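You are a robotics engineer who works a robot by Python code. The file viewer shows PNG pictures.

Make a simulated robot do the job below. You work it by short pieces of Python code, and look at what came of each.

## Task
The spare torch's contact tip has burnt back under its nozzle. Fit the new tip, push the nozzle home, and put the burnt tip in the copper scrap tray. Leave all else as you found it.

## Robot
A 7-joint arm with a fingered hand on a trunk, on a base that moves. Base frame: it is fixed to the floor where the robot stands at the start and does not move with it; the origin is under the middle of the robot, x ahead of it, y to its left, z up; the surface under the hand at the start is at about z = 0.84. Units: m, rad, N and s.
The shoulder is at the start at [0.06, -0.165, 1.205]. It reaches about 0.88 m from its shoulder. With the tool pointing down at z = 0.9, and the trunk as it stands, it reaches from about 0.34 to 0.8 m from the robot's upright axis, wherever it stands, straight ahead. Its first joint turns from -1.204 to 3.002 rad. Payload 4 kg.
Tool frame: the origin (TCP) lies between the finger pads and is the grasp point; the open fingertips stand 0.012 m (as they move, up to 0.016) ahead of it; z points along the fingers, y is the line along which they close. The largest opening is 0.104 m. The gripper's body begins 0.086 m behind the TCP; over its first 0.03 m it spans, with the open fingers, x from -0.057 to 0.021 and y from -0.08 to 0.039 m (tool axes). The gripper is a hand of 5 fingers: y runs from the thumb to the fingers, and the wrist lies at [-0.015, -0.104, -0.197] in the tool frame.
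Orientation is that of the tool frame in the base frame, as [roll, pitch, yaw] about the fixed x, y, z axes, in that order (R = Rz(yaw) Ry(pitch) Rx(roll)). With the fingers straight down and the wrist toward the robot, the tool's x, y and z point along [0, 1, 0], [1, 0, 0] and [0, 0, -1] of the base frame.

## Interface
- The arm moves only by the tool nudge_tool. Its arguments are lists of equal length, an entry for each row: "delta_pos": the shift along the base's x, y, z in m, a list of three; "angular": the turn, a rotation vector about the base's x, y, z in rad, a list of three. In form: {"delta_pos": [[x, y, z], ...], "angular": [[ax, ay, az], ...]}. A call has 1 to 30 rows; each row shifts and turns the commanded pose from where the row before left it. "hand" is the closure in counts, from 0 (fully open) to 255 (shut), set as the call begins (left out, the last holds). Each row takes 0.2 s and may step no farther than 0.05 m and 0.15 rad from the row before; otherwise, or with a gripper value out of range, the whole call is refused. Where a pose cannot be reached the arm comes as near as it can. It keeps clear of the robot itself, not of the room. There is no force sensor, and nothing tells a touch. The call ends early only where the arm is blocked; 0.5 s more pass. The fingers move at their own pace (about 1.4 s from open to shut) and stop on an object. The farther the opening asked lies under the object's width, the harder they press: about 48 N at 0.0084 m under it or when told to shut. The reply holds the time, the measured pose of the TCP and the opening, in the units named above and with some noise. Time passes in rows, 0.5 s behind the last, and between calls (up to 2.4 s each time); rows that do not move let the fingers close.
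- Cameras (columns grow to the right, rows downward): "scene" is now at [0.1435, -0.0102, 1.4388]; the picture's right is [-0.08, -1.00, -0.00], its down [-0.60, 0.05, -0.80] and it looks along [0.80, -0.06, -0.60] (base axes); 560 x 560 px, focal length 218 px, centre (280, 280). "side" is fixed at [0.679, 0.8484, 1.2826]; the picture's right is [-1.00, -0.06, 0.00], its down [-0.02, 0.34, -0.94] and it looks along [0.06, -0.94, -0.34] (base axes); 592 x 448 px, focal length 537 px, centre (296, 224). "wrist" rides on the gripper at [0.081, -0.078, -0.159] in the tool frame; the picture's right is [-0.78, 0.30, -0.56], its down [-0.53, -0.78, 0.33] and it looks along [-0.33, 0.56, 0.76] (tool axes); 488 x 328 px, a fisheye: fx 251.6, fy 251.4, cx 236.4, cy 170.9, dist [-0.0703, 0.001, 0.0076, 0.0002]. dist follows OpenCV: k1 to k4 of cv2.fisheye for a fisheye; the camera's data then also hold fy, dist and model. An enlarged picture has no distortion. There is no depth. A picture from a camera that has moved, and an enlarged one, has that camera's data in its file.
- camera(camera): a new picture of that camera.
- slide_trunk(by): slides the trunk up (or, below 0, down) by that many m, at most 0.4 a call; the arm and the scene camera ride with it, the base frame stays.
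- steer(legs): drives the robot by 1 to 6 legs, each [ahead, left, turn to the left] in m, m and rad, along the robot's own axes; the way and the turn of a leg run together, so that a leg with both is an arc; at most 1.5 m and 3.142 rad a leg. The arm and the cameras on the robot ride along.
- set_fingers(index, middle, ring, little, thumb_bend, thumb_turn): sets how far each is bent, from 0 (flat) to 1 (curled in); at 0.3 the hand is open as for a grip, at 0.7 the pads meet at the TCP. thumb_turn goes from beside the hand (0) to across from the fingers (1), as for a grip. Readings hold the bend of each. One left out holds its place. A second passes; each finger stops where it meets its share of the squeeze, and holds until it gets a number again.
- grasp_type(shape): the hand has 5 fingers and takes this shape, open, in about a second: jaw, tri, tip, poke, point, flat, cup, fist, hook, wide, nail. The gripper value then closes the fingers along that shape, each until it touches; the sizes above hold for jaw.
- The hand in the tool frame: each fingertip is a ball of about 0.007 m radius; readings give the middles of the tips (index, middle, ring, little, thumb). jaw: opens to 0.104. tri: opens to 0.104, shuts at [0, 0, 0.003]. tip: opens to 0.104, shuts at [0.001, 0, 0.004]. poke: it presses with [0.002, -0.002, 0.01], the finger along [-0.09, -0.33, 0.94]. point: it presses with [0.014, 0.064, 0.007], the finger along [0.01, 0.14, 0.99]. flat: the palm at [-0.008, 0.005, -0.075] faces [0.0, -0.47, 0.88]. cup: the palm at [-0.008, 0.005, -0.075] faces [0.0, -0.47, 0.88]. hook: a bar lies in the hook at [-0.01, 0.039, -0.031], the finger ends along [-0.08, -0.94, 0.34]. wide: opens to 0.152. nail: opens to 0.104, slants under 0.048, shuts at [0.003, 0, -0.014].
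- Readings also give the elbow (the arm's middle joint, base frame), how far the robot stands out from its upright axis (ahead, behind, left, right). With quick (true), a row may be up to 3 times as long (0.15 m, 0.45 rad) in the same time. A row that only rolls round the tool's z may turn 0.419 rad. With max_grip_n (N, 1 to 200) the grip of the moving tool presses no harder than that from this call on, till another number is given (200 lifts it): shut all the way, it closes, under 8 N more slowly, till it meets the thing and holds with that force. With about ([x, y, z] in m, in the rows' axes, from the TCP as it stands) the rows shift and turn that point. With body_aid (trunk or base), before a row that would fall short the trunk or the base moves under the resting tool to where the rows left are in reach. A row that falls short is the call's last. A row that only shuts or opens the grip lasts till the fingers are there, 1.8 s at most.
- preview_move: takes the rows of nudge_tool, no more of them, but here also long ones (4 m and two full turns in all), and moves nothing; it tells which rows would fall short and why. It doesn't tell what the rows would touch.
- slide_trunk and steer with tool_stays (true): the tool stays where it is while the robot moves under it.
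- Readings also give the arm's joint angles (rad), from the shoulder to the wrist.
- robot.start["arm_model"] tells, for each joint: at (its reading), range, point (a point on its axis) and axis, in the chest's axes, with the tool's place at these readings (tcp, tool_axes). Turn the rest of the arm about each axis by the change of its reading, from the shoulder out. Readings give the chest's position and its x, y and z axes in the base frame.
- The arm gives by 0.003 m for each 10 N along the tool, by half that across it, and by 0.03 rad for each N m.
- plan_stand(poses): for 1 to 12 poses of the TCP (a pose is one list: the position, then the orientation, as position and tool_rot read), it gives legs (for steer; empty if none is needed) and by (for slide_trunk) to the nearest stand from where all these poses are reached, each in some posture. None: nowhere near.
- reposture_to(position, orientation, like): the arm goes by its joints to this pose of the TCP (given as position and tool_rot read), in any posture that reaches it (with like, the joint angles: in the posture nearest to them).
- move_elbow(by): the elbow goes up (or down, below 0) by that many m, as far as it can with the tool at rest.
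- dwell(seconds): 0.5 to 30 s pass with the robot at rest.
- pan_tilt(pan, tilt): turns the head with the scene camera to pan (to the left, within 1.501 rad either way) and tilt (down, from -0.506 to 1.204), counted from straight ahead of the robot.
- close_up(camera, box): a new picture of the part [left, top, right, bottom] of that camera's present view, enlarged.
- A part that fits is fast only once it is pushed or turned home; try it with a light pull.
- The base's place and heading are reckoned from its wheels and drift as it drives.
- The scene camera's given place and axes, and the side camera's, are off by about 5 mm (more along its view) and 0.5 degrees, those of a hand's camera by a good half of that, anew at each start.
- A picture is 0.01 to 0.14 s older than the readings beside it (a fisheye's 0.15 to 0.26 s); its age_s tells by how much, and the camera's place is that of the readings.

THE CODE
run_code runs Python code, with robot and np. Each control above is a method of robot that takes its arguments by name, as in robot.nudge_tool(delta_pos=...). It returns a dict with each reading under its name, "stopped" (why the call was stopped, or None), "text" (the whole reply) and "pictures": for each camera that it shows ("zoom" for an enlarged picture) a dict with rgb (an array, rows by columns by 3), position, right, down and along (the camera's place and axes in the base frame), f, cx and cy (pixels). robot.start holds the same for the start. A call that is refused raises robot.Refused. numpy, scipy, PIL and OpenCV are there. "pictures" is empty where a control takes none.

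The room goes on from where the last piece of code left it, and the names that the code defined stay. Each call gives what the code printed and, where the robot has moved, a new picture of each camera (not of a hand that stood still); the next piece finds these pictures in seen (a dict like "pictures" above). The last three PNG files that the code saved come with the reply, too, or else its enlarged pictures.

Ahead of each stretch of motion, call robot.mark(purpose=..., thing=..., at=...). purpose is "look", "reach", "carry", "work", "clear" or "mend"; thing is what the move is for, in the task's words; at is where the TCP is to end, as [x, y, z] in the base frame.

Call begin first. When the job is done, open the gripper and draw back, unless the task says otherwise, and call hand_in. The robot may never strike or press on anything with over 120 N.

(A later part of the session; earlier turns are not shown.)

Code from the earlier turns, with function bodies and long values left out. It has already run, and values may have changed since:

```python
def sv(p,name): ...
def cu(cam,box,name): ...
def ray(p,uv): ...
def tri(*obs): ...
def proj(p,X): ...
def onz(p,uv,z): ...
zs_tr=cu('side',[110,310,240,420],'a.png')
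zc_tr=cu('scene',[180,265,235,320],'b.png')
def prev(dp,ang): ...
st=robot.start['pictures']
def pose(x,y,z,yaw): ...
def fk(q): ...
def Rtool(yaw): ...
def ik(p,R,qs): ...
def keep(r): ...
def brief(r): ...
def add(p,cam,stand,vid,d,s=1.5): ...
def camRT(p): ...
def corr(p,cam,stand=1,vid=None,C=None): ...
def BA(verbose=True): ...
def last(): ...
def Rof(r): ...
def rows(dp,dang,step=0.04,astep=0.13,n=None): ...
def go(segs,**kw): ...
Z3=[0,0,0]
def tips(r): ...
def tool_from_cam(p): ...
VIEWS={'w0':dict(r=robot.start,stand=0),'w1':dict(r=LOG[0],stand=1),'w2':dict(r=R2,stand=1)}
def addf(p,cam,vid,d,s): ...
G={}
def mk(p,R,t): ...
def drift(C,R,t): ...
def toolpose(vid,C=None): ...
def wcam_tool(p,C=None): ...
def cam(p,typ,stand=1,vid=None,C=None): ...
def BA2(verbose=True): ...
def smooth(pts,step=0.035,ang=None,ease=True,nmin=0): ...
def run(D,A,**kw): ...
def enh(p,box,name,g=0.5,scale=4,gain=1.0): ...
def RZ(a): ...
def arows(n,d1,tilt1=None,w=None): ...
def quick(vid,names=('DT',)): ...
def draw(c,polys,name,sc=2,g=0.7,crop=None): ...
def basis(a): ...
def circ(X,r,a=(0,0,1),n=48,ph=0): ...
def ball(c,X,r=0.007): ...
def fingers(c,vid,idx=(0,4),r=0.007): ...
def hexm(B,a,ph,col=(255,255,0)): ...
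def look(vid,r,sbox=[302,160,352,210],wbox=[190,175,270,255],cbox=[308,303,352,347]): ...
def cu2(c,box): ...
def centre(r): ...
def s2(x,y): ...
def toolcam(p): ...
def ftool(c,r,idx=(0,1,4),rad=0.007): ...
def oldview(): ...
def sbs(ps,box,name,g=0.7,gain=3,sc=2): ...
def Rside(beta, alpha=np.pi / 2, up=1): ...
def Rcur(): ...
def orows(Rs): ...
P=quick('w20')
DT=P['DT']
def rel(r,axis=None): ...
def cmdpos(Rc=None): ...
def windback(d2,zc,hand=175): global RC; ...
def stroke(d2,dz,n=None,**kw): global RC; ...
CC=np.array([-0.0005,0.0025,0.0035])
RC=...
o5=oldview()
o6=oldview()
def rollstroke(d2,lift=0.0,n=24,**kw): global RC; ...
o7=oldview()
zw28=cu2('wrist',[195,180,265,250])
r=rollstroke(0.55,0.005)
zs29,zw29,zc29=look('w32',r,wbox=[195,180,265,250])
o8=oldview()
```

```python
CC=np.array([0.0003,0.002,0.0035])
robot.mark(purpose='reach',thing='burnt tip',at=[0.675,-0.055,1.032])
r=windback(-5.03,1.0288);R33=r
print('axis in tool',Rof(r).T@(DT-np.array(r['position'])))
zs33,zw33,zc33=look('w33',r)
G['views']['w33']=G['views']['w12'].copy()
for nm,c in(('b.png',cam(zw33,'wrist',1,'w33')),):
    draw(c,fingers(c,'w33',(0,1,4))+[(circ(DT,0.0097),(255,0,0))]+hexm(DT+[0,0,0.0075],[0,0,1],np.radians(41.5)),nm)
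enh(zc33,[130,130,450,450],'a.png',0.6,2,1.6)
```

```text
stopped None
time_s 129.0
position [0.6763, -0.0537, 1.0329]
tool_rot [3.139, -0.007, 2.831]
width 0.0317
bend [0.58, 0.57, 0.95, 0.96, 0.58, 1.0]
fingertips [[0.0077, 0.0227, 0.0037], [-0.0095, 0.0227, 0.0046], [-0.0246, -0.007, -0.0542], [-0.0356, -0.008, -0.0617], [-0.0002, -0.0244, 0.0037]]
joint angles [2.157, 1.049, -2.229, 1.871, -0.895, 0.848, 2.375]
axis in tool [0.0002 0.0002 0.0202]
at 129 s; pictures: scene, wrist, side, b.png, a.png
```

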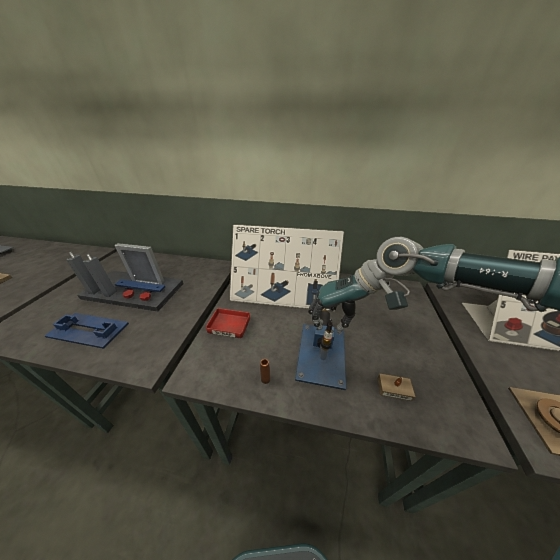

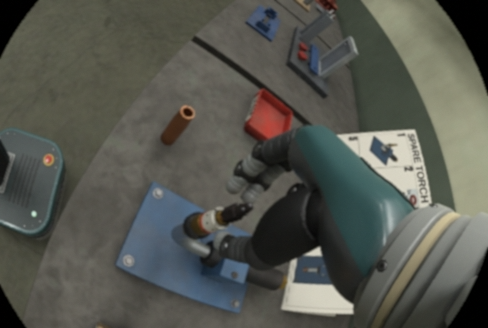

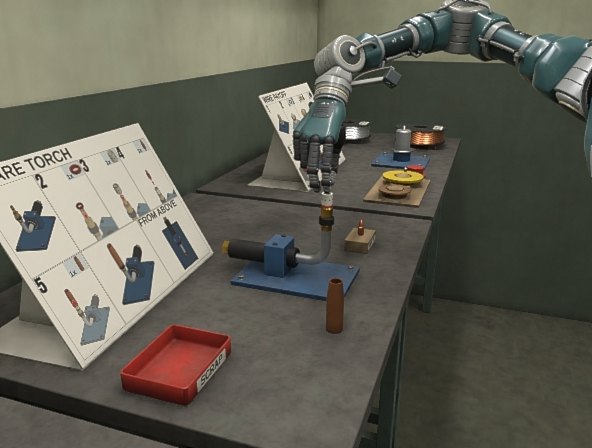

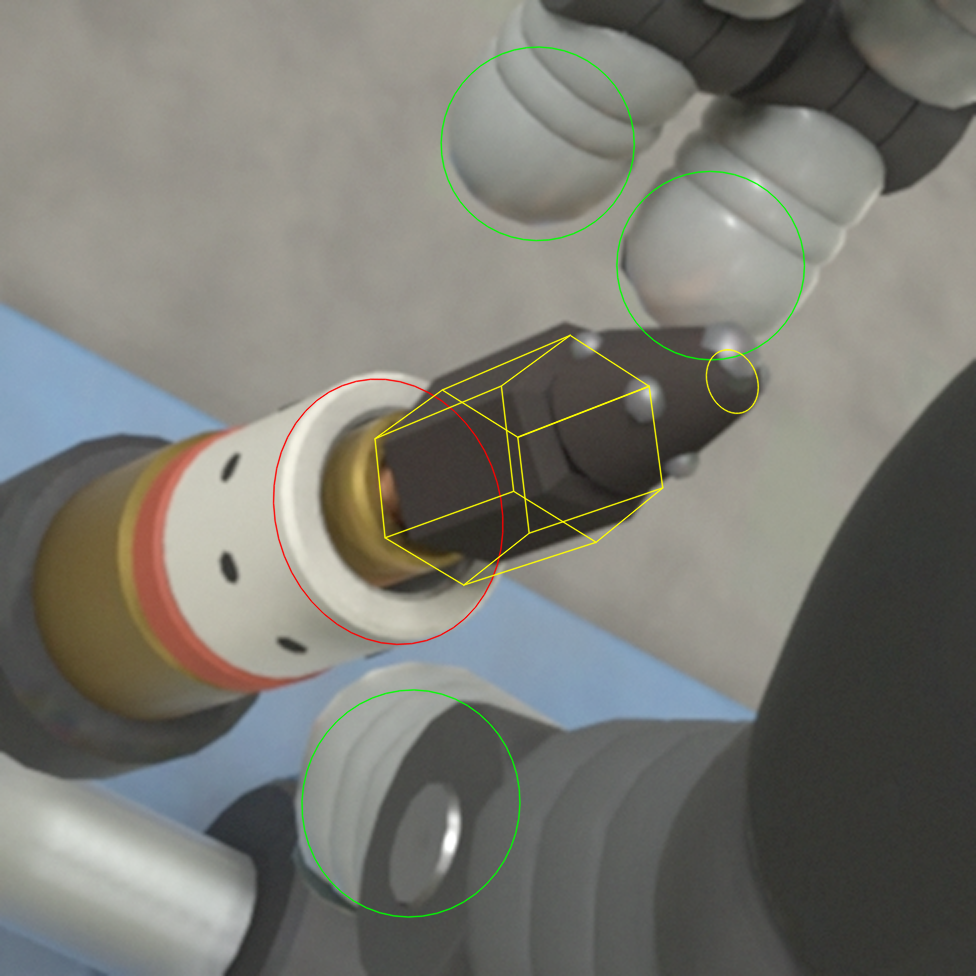

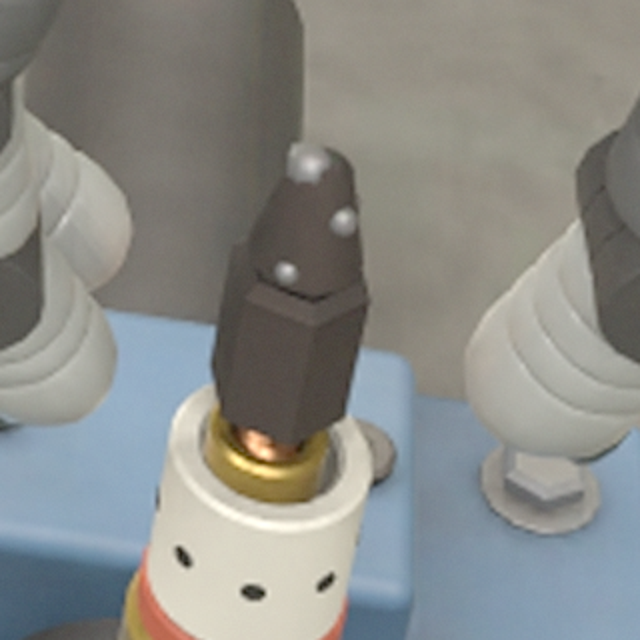

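```python
r=run([Z3],[Z3],hand=255,max_grip_n=11);print(centre(r))
zw28=cu2('wrist',[195,180,265,250])
robot.mark(purpose='work',thing='burnt tip',at=[0.674,-0.054,1.037])
r=rollstroke(0.55,0.005);R34=r
print(centre(r),np.array(r['position'])+Rof(r)@centre(r)[0])
zs29,zw29,zc29=look('w34',r,wbox=[195,180,265,250])
o9=oldview()
sbs([zw28,zw29],[0,0,488,488],'a.png',0.6,1.6,1);sbs([o8,o9],[200,0,400,330],'b.png',sc=3,gain=2)
```

```text
stopped None
time_s 130.8
position [0.676, -0.0541, 1.0329]
tool_rot [3.14, -0.007, 2.833]
width 0.0044
bend [0.68, 0.71, 0.98, 1.0, 0.68, 1.0]
fingertips [[0.0086, 0.0085, 0.0043], [-0.0093, 0.0058, 0.0032], [-0.0244, -0.0078, -0.0604], [-0.0349, -0.0076, -0.0656], [0.001, -0.0106, 0.003]]
joint angles [2.157, 1.051, -2.229, 1.871, -0.897, 0.848, 2.374]
(array([0.0006, 0.0006, 0.0035]), np.float64(0.011212354177591918))
stopped None
time_s 136.6
position [0.6764, -0.0532, 1.0376]
tool_rot [3.141, -0.008, 2.121]
width 0.0014
bend [0.68, 0.7, 1.0, 1.0, 0.68, 1.0]
fingertips [[0.0105, 0.008, 0.0062], [-0.0095, 0.0049, 0.0043], [-0.0248, -0.0052, -0.0653], [-0.0376, -0.0059, -0.0702], [-0.0002, -0.0093, 0.003]]
joint angles [2.138, 1.143, -2.114, 2.135, -1.679, 0.845, -2.646]
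(array([0.0012, 0.0018, 0.0045]), np.float64(0.011169297847952777)) [ 0.6773 -0.0512  1.0331]
at 137 s; pictures: scene, wrist, side, a.png, b.png
```

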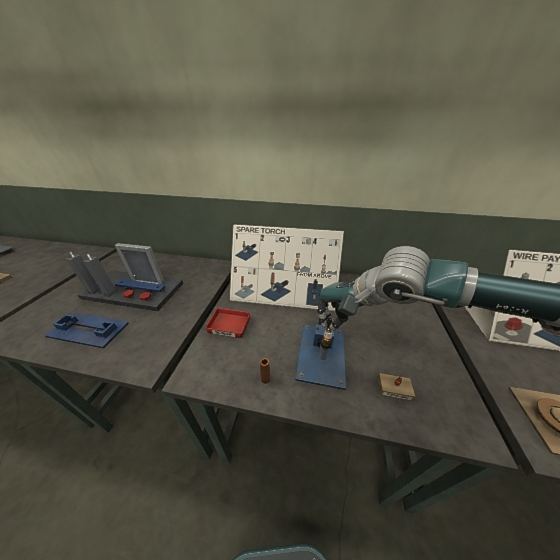

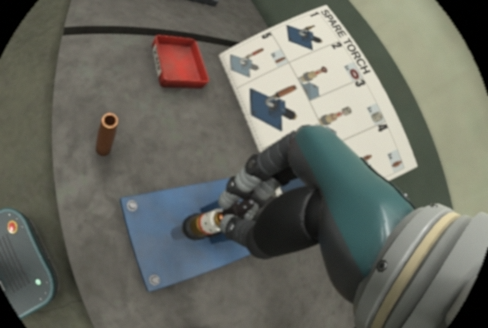

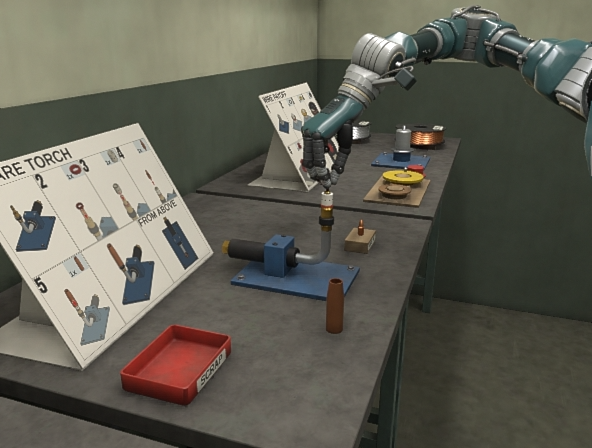

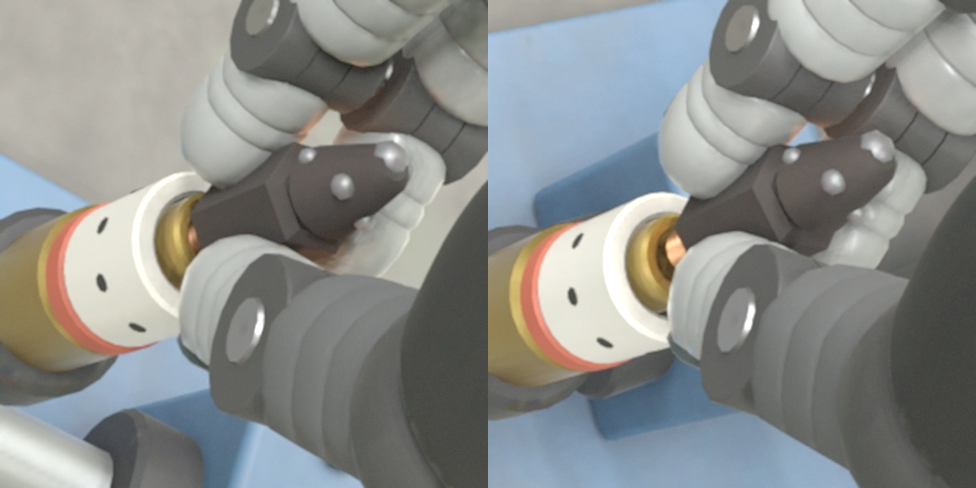

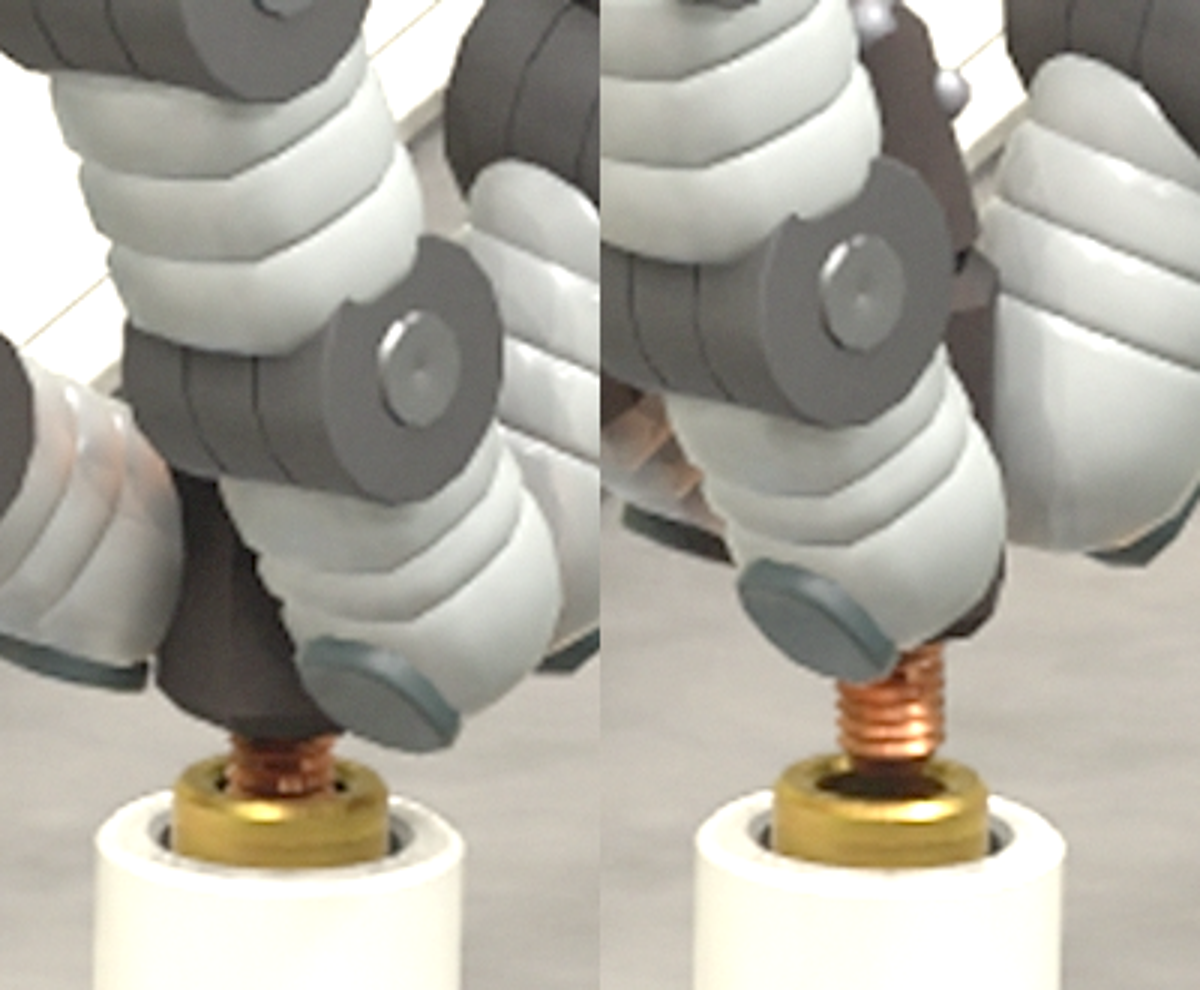

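```python
cs=cam(zs_tr,'side');cc=cam(zc_tr,'scene',0,'c0')
TC=np.array([tri((cs,a),(cc,b))[0] for a,b in [((345,320),(74,297)),((521,106),(372,338)),((288,61),(463,190)),((75,254),(188,158))]]);print(TC,TC.mean(0))
css=cam(st['side'],'side');print('card corners',onz(css,(82,368),0.8415),onz(css,(213,252),0.8415))
o_hole=o9
pc=cmdpos();tr=TC.mean(0)
D,_=smooth([pc,pc+[0.003,0.003,0.022],[0.75,0.06,1.055],[0.84,0.195,0.985],[tr[0]-0.003,tr[1],0.92],[tr[0]-0.003,tr[1],0.872]])
A=arows(len(D),0.35);print(len(D),prev(D,A))
robot.mark(purpose='carry',thing='burnt tip',at=[float(tr[0]),float(tr[1]),0.872])
r=run(D,A);R35=r;RC=Rcur()
z=cu2('side',[120,290,240,410]);sv(z,'a.png');z=cu2('wrist',[150,140,300,290]);sv(z,'b.png')
```

```text
[[0.8416 0.3064 0.8675]
 [0.8093 0.1846 0.8671]
 [0.9003 0.1603 0.8673]
 [0.9338 0.2813 0.8673]] [0.8712 0.2331 0.8673]
card corners [1.0057 0.2415 0.8415] [ 0.9118 -0.1758  0.8415]
18 every row is in reach
fingertips at the last pose, as now bent (base frame): [[0.872, 0.245, 0.867], [0.876, 0.226, 0.868], [0.872, 0.208, 0.937], [0.875, 0.196, 0.942], [0.86, 0.23, 0.869]]
stopped None
time_s 140.9
position [0.8687, 0.2341, 0.8733]
tool_rot [3.141, -0.002, 1.923]
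width 0.0012
bend [0.68, 0.7, 1.0, 1.0, 0.69, 1.0]
fingertips [[0.0088, 0.0076, 0.0039], [-0.0081, 0.0057, 0.0029], [-0.0248, -0.0052, -0.0653], [-0.0376, -0.0059, -0.0702], [0.0009, -0.0091, 0.0028]]
joint angles [1.593, 0.014, -2.086, 1.038, -1.852, 0.67, -2.168]
at 141 s; pictures: scene, wrist, side, a.png, b.png
```

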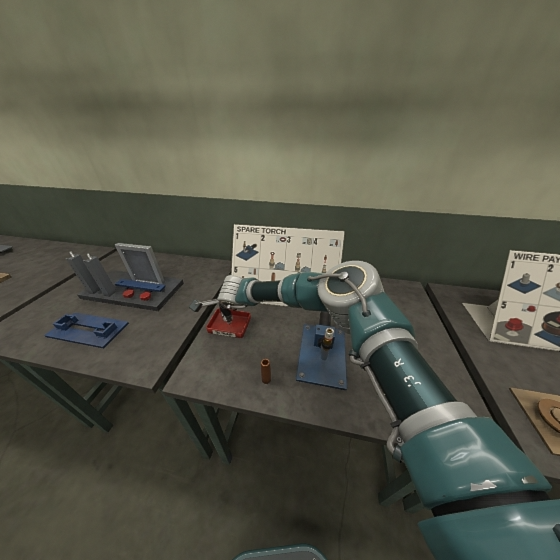

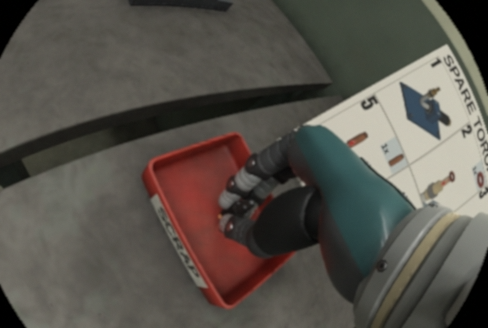

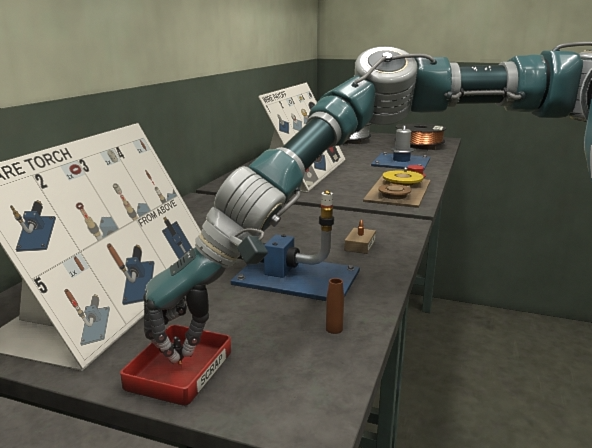

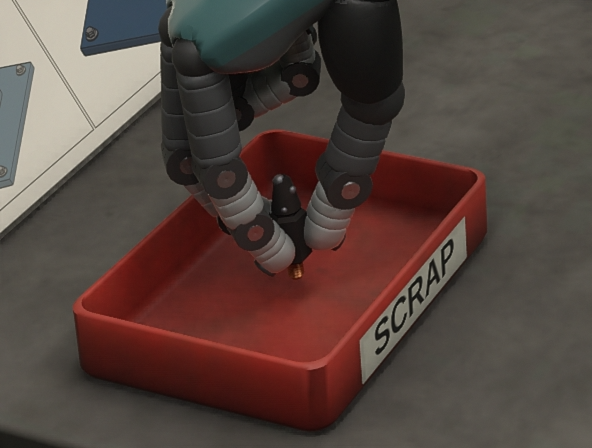

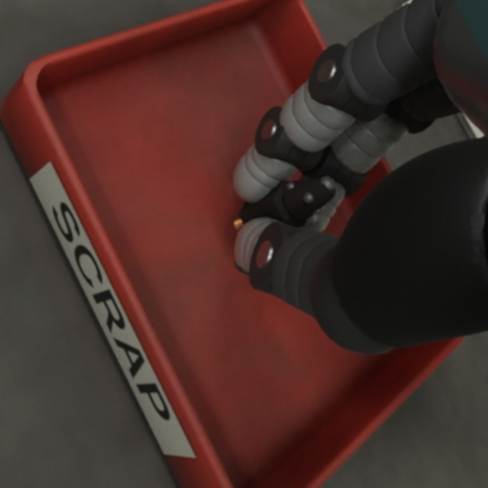

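```python
VIEWS['w35']=dict(r=R35,stand=1)
zs35=cu2('side',[160,328,200,372]);zw35=cu2('wrist',[205,180,265,240])
enh(zs35,[100,0,500,448],'a.png',0.7,2,1.5);enh(zw35,[0,0,488,488],'b.png',0.7,2,1.5)
r=run([[0,0,-0.005]],[Z3])
robot.mark(purpose='clear',thing='burnt tip',at=[0.868,0.233,0.93])
r=run([Z3],[Z3],hand=170)
z=cu2('side',[120,290,240,410]);sv(z,'c.png')
```

```text
stopped None
time_s 141.4
position [0.8685, 0.2337, 0.8677]
tool_rot [3.141, -0.002, 1.923]
width 0.0012
bend [0.68, 0.7, 1.0, 1.0, 0.69, 1.0]
fingertips [[0.0088, 0.0076, 0.0039], [-0.0081, 0.0057, 0.0029], [-0.0248, -0.0052, -0.0653], [-0.0376, -0.0059, -0.0702], [0.0009, -0.0091, 0.0028]]
joint angles [1.585, 0.014, -2.089, 1.035, -1.862, 0.663, -2.159]
stopped None
time_s 143.2
position [0.8684, 0.2338, 0.868]
tool_rot [3.141, -0.002, 1.923]
width 0.0352
bend [0.57, 0.57, 0.96, 0.97, 0.57, 1.0]
fingertips [[0.0093, 0.0244, 0.0039], [-0.0079, 0.0235, 0.0043], [-0.025, -0.0066, -0.0561], [-0.0381, -0.0076, -0.0637], [-0.0001, -0.0258, 0.0031]]
joint angles [1.585, 0.014, -2.089, 1.035, -1.862, 0.663, -2.159]
at 143 s; pictures: scene, wrist, side, a.png, b.png, c.png
```

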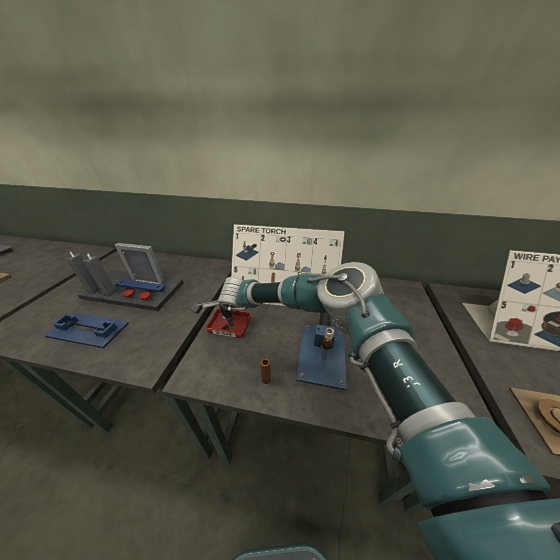

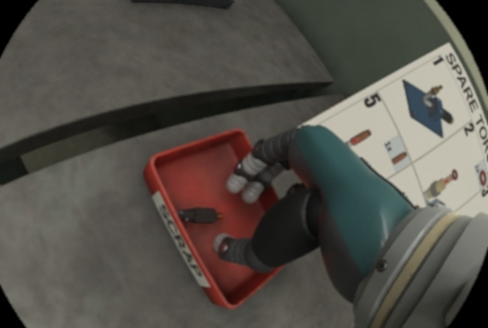

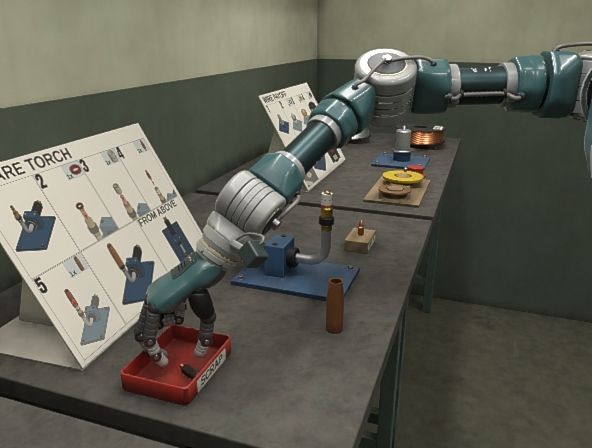

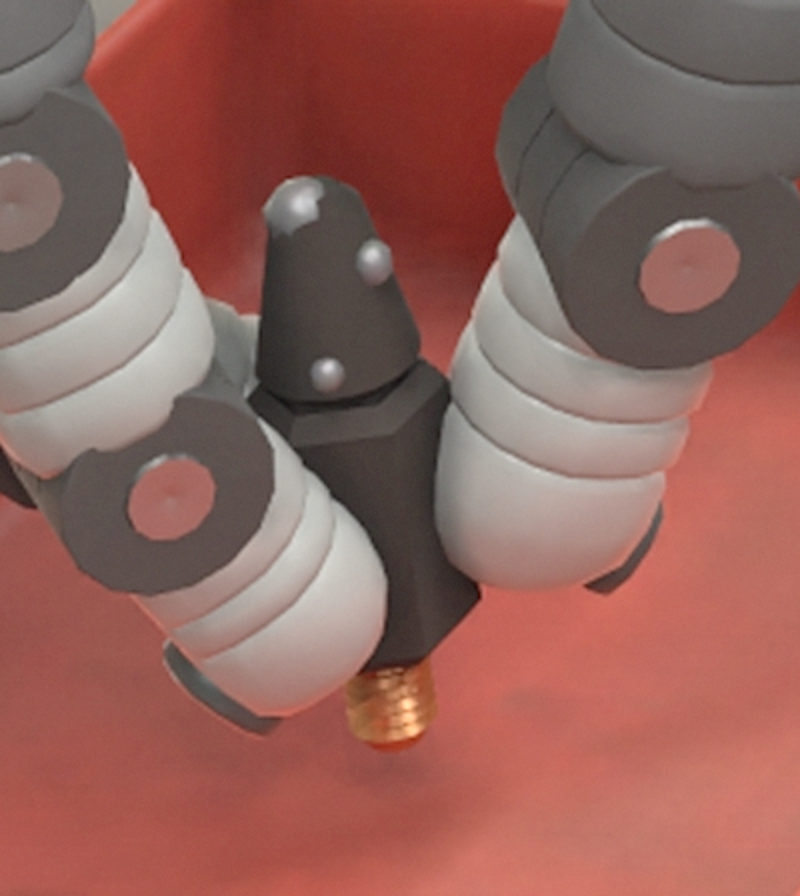

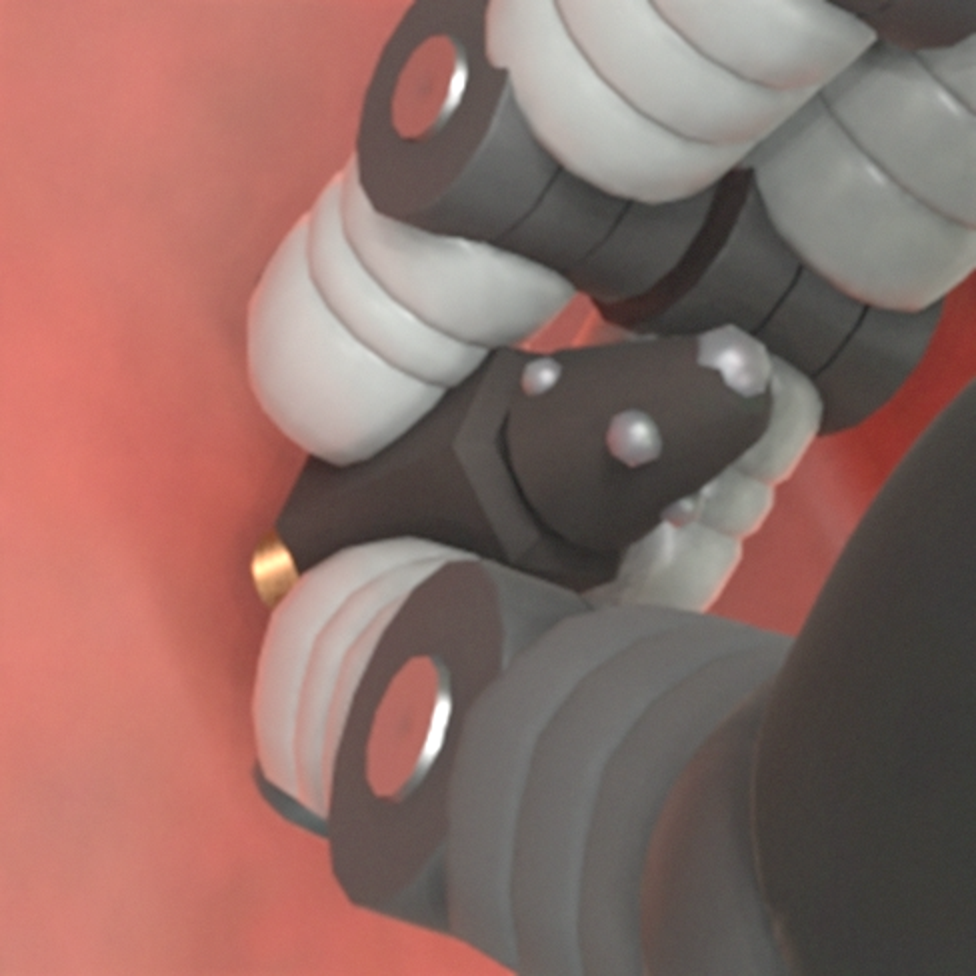

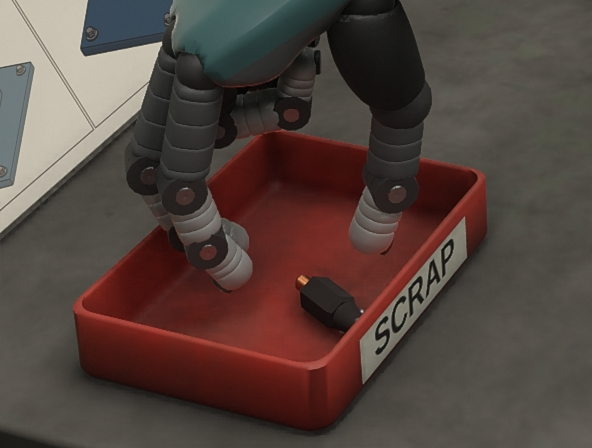

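```python
G['views']['w35']=np.zeros(6)
cs=cam(zs35,'side');cw=cam(zw35,'wrist',1,'w35');R,t=toolpose('w35')
draw(cs,fingers(cs,'w35',(0,1,4)),'a.png',2,crop=[100,0,500,448])
top=tri((cs,(256,98)),(cw,(370,191)));neck=tri((cs,(269,183)),(cw,(288,227)));end=tri((cs,(296,358)),(cw,(152,289)))
for n,x in(('top',top),('neck',neck),('end',end)):print(n,R.T@(x[0]-t),x[1])
a=R.T@(top[0]-end[0]);print(np.linalg.norm(a),a/np.linalg.norm(a))
enh(zc29,[130,130,450,450],'b.png',0.6,2,1.4)
zn=cu2('side',[345,213,377,245]);enh(zn,[150,0,450,448],'c.png',0.8,2,1.3)
```

```text
top [ 0.0004  0.0042 -0.02  ] [0.0004, 0.0004]
neck [ 0.0007  0.0032 -0.0069] [0.0002, 0.0002]
end [0.0006 0.0016 0.0205] [0.0004, 0.0004]
0.040643405335308296 [-0.0057  0.0628 -0.998 ]
at 143 s; pictures: a.png, b.png, c.png
```

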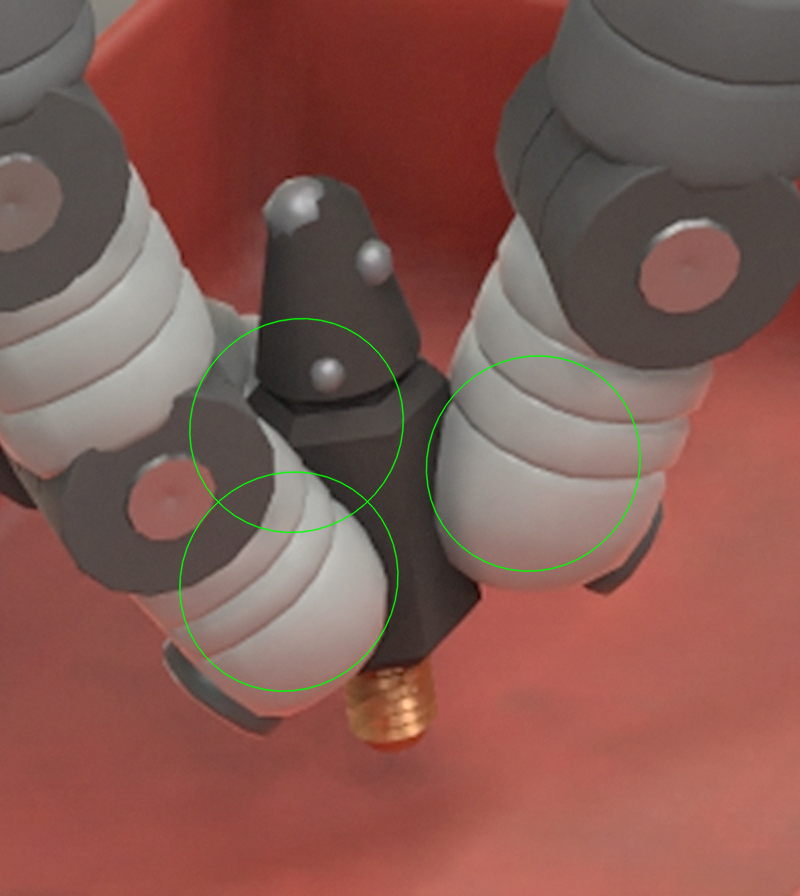

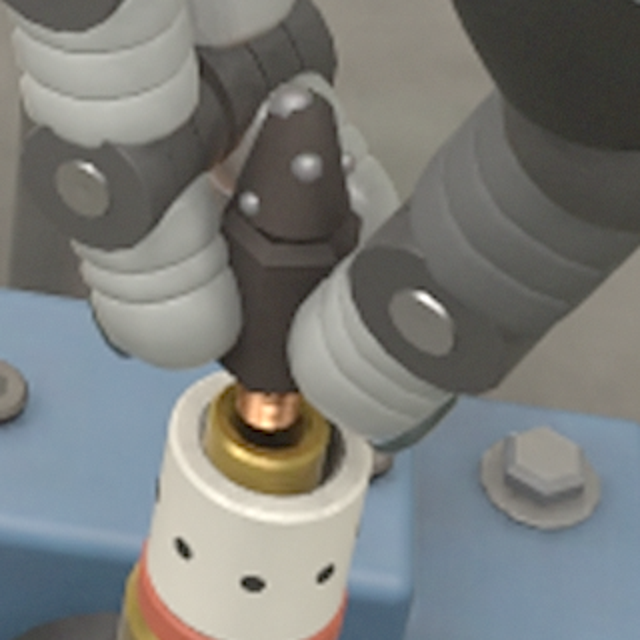

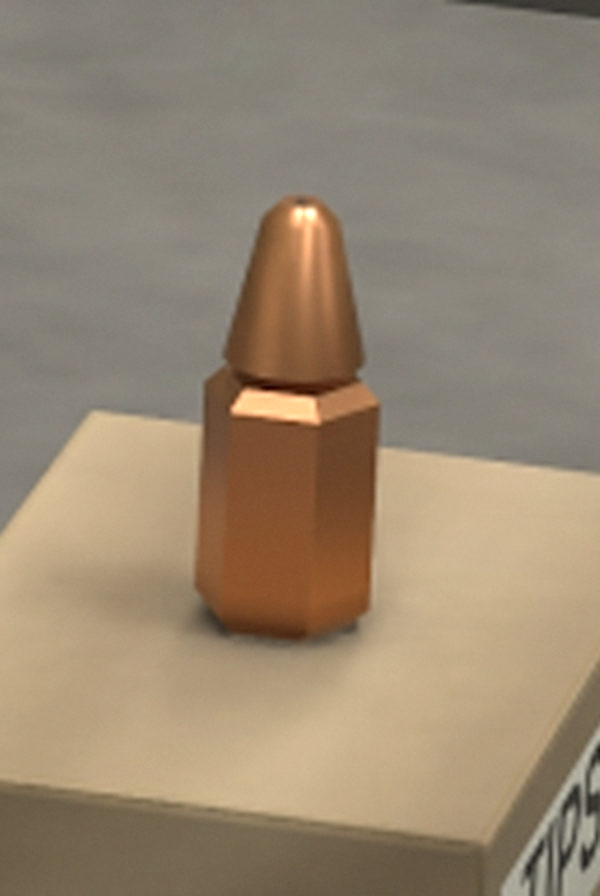

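```python
pc=cmdpos();TT=P['TT'];print(pc,TT)
dn=0.245;Rn=Rtool(np.pi/2+dn);CC=np.array([0.0,0.002,0.0035])
pg=np.r_[TT[:2],0.8765]-Rn@CC
D,_=smooth([pc,pc+[-0.002,-0.002,0.05],[0.82,0.15,1.02],[0.71,-0.05,1.075],[0.625,-0.20,1.02],[pg[0],pg[1],0.95],[pg[0],pg[1],0.915]],step=0.04)
A=arows(len(D),dn);print(len(D),max(np.linalg.norm(D,axis=1)),prev(D+[[0,0,-0.035]],A+[Z3]))
robot.mark(purpose='reach',thing='new tip',at=pg.tolist())
r=run(D+[Z3]*2,A+[Z3]*2);R36=r;RC=Rcur()
zs36,zw36,zc36=look('w36',r,sbox=[330,190,390,250],wbox=[170,185,260,275],cbox=[372,355,422,405])
G['views']['w36']=np.zeros(6)
for nm,c in(('a.png',cam(zs36,'side')),('b.png',cam(zw36,'wrist',1,'w36'))):
    draw(c,fingers(c,'w36',(0,1,4))+hexm(TT-[0,0,0.0345],[0,0,1],np.radians(104)),nm)
```

```text
[0.8683 0.2331 0.8669] [ 0.602  -0.2388  0.9001]
24 0.03962284742932513 every row is in reach
fingertips at the last pose, as now bent (base frame): [[0.621, -0.225, 0.876], [0.625, -0.241, 0.876], [0.6, -0.265, 0.936], [0.602, -0.277, 0.943], [0.575, -0.246, 0.877]]
stopped None
time_s 148.7
position [0.5989, -0.2413, 0.9157]
tool_rot [-3.141, -0.002, 1.818]
width 0.0352
bend [0.57, 0.57, 0.95, 0.96, 0.57, 1.0]
fingertips [[0.0093, 0.0244, 0.0039], [-0.0079, 0.0235, 0.0043], [-0.0256, -0.0072, -0.0553], [-0.0367, -0.0078, -0.0626], [-0.0001, -0.0258, 0.0031]]
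joint angles [1.813, 1.737, -2.077, 2.157, -1.934, 0.745, -2.848]
at 149 s; pictures: scene, wrist, side, a.png, b.png
```

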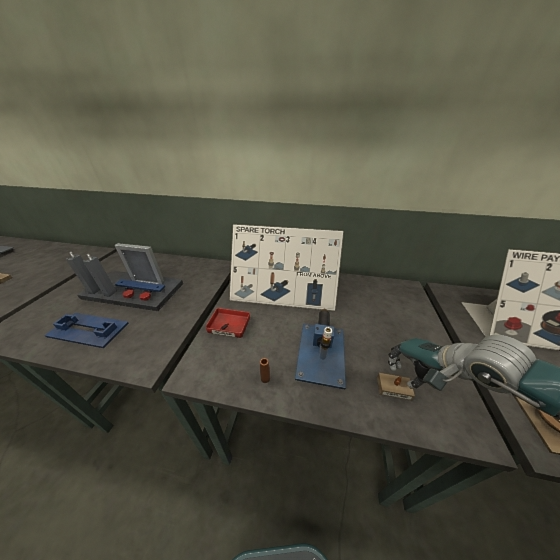

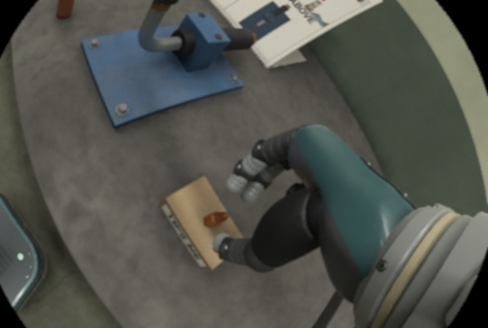

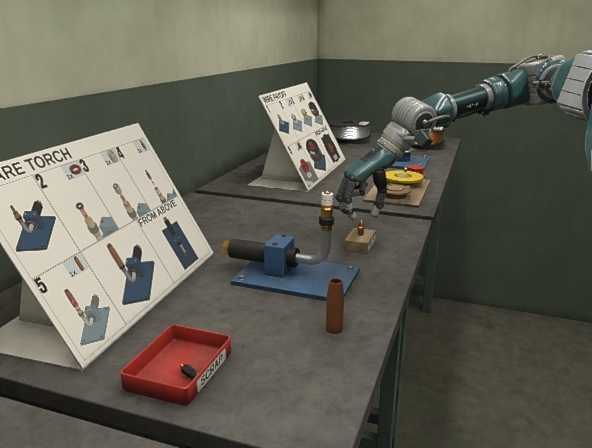

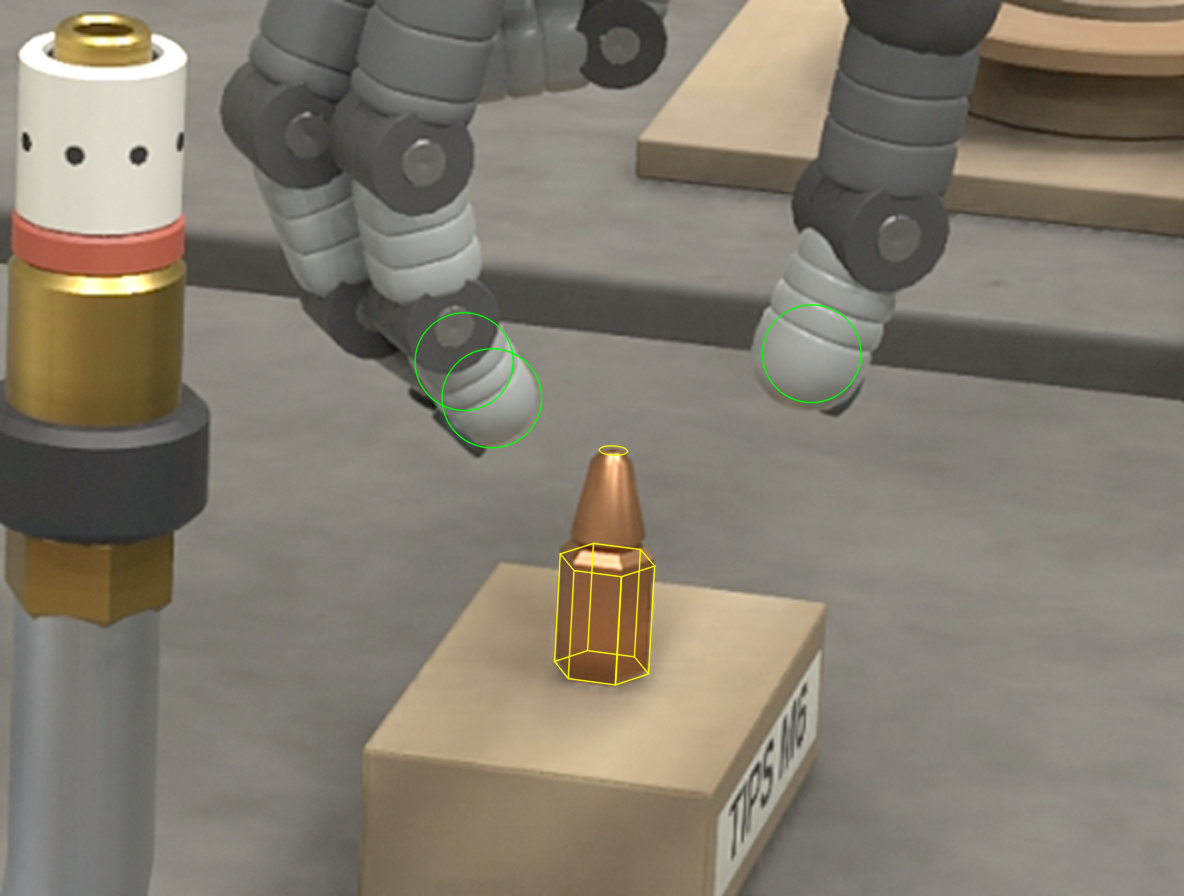

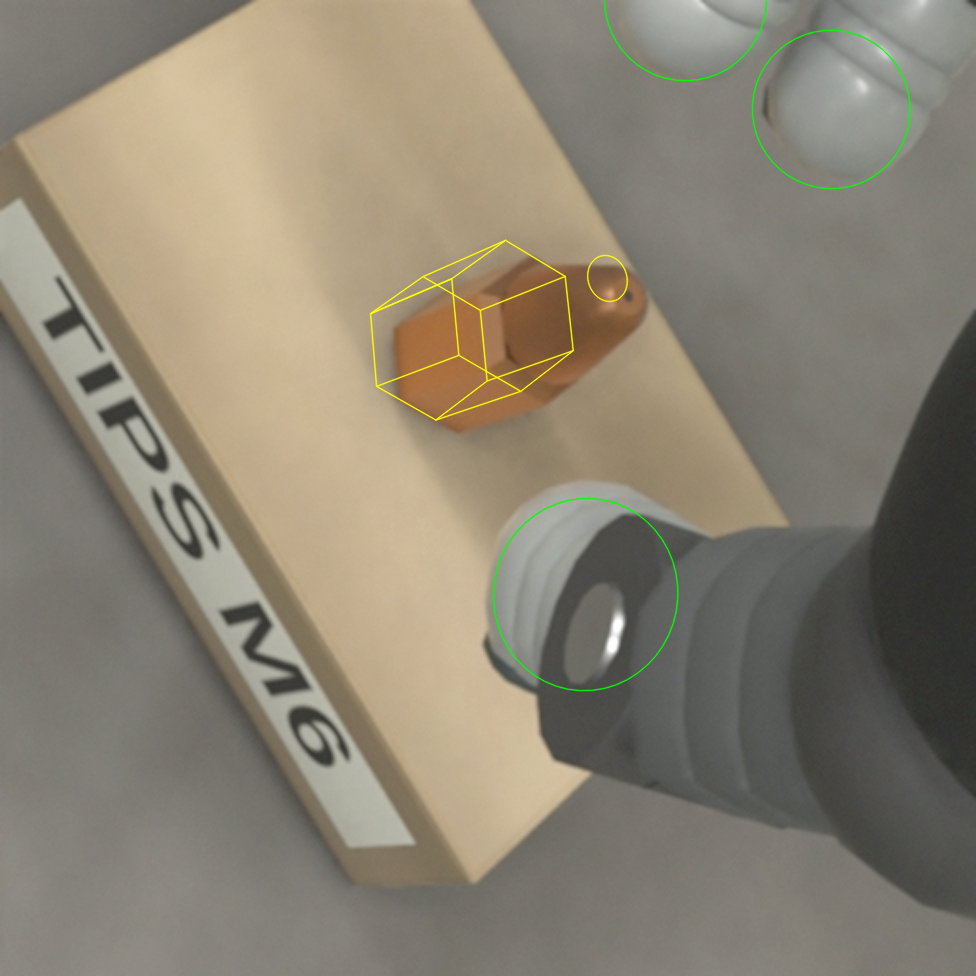

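```python
add(zw36,'wrist',1,'w36',dict(TT=(314,148),K1=(8,70),K2=(237,440)),1.5)
add(zs36,'side',0,'s',dict(TT=(306.5,225.5)),1.5)
addf(zs36,'side','w36',{4:(406,178),0:(244,199)},1.5)
addf(zw36,'wrist','w36',{1:(418,52)},2)
P=quick('w36',('TT',));TT=P['TT'];DT=P['DT']
R,t=toolpose('w36');dlt=np.r_[TT[:2],TT[2]-0.0235]-R@CC-t;print(dlt)
r=run([[dlt[0],dlt[1],dlt[2]*0.35],[0,0,dlt[2]*0.35],[0,0,dlt[2]*0.2],[0,0,dlt[2]*0.1],Z3,Z3],[Z3]*6);R37=r
zs37,zw37,zc37=look('w37',r,sbox=[335,205,385,255],cbox=[372,355,422,405])
G['views']['w37']=G['views']['w36'].copy()
for nm,c in(('a.png',cam(zs37,'side')),('b.png',cam(zw37,'wrist',1,'w37'))):
    draw(c,fingers(c,'w37',(0,1,4))+hexm(TT-[0,0,0.0345],[0,0,1],np.radians(104)),nm)
R,t=toolpose('w37');print(R.T@(TT-t))
```

```text
w36 corr [ 0.      0.0011 -0.0002  0.0003  0.0001 -0.0002] tool [ 0.5989 -0.2402  0.9155]
TT [ 0.602  -0.24    0.8996] in tool [-0.0006  0.0031  0.0159] base off [ 0.0031  0.0002 -0.0159]
[ 0.0012 -0.0003 -0.0359]
stopped None
time_s 150.0
position [0.6011, -0.2398, 0.8801]
tool_rot [-3.141, -0.002, 1.818]
width 0.0352
bend [0.57, 0.57, 0.95, 0.96, 0.57, 1.0]
fingertips [[0.0093, 0.0244, 0.0039], [-0.0079, 0.0235, 0.0043], [-0.0256, -0.0072, -0.0553], [-0.0367, -0.0078, -0.0626], [-0.0001, -0.0258, 0.0031]]
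joint angles [1.751, 1.691, -2.143, 2.119, -2.035, 0.628, -2.775]
[-0.0014  0.0005 -0.0197]
at 150 s; pictures: scene, wrist, side, a.png, b.png
```

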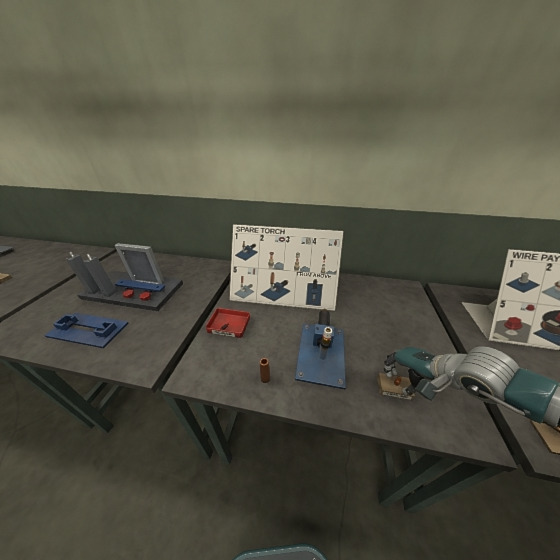

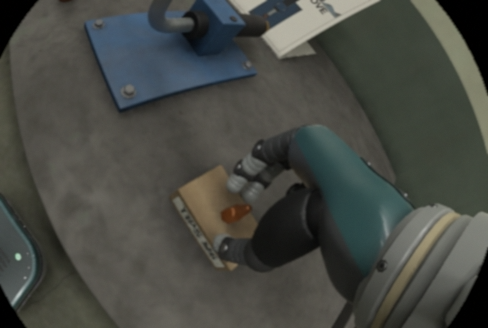

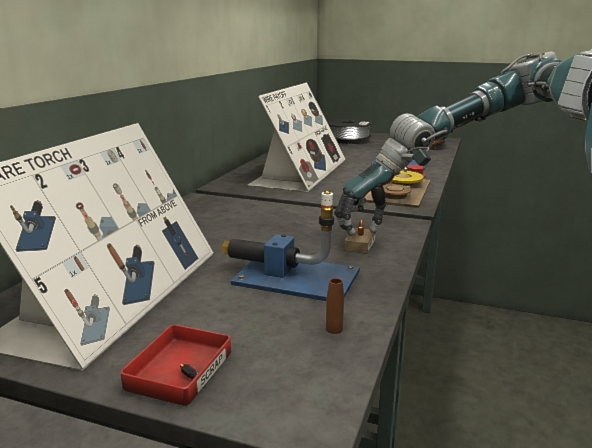

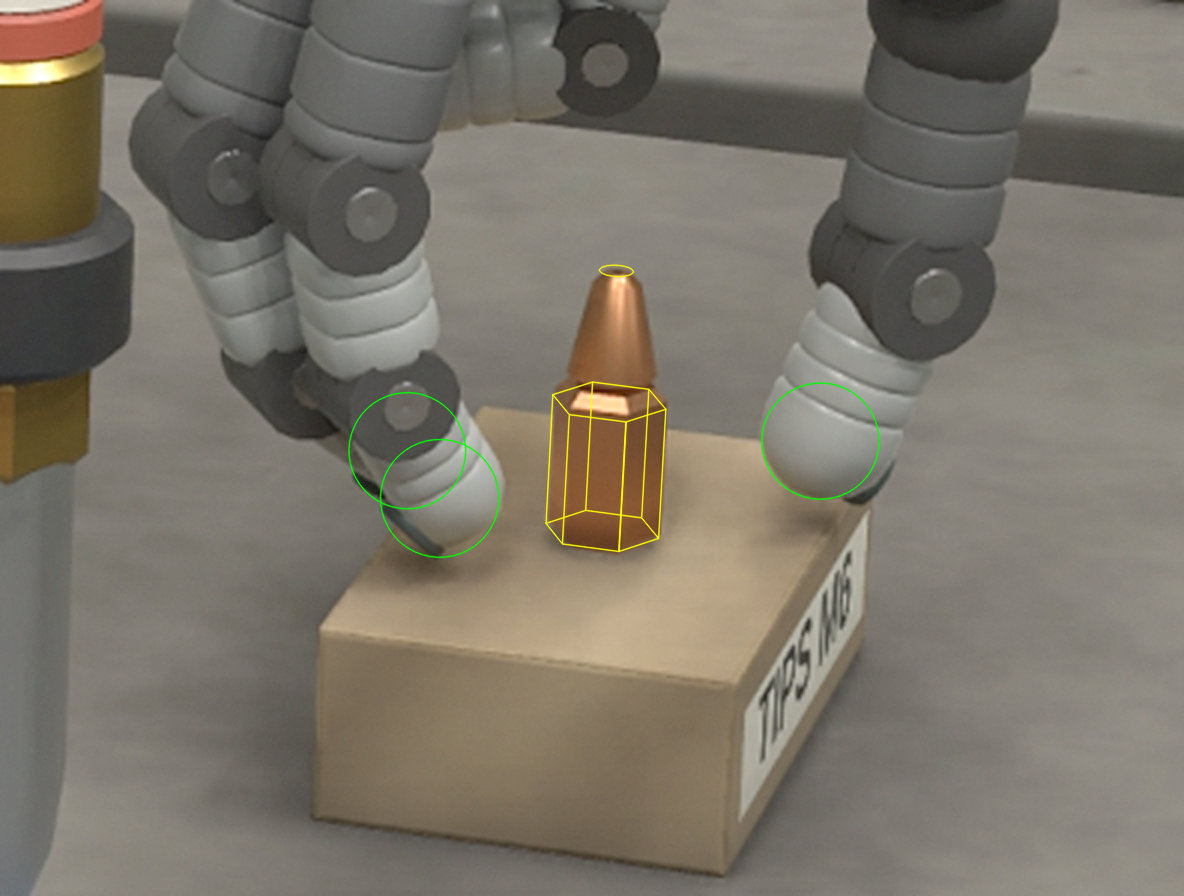

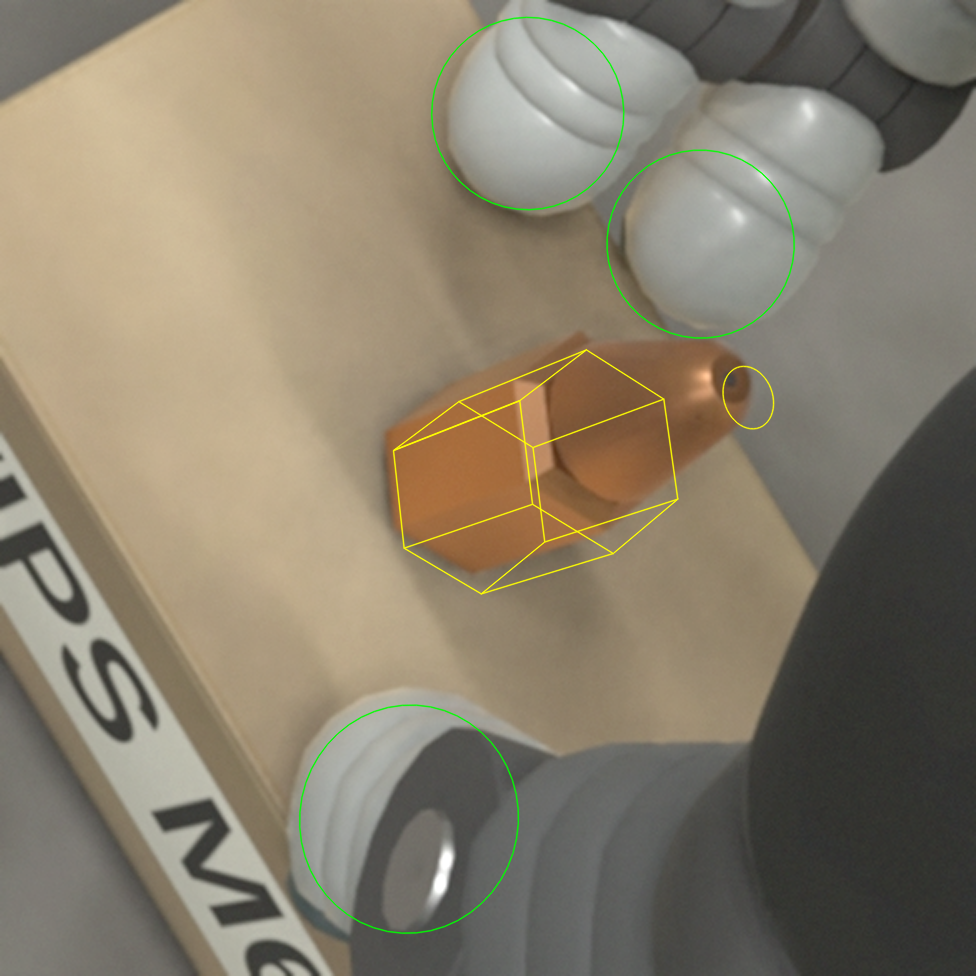

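```python
r=run([[0,0,-0.001]]+[Z3]*7,[Z3]*8,hand=255,max_grip_n=10);print(centre(r))
robot.mark(purpose='carry',thing='new tip',at=[0.675,-0.054,1.04])
r=run([[0,0,0.003],[0,0,0.005],[0,0,0.008],[0,0,0.010]],[Z3]*4);R38=r;print(centre(r))
zs38,zw38,zc38=look('w38',r,sbox=[335,195,385,245],cbox=[372,355,422,405])
sv(zs38,'a.png');sv(zw38,'b.png')
```

```text
stopped None
time_s 152.1
position [0.6013, -0.2386, 0.8788]
tool_rot [-3.141, -0.002, 1.818]
width 0.0055
bend [0.7, 0.67, 0.97, 0.98, 0.68, 1.0]
fingertips [[0.009, 0.0084, 0.0038], [-0.0092, 0.0108, 0.0044], [-0.0247, -0.0075, -0.0593], [-0.0353, -0.0079, -0.0653], [0.0, -0.0101, 0.0033]]
joint angles [1.749, 1.686, -2.147, 2.115, -2.04, 0.625, -2.768]
(array([-0.0011,  0.0019,  0.0038]), np.float64(0.01203491329849373))
stopped None
time_s 153.4
position [0.6024, -0.2385, 0.9034]
tool_rot [-3.141, -0.002, 1.818]
width 0.0044
bend [0.7, 0.67, 1.0, 1.0, 0.68, 1.0]
fingertips [[0.0083, 0.007, 0.0044], [-0.0093, 0.01, 0.0039], [-0.0246, -0.0055, -0.0644], [-0.0368, -0.0047, -0.0716], [0.0, -0.0101, 0.0033]]
joint angles [1.768, 1.71, -2.077, 2.143, -1.969, 0.702, -2.815]
(array([-0.0017,  0.0013,  0.0039]), np.float64(0.01153252346358346))
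at 153 s; pictures: scene, wrist, side, a.png, b.png
```

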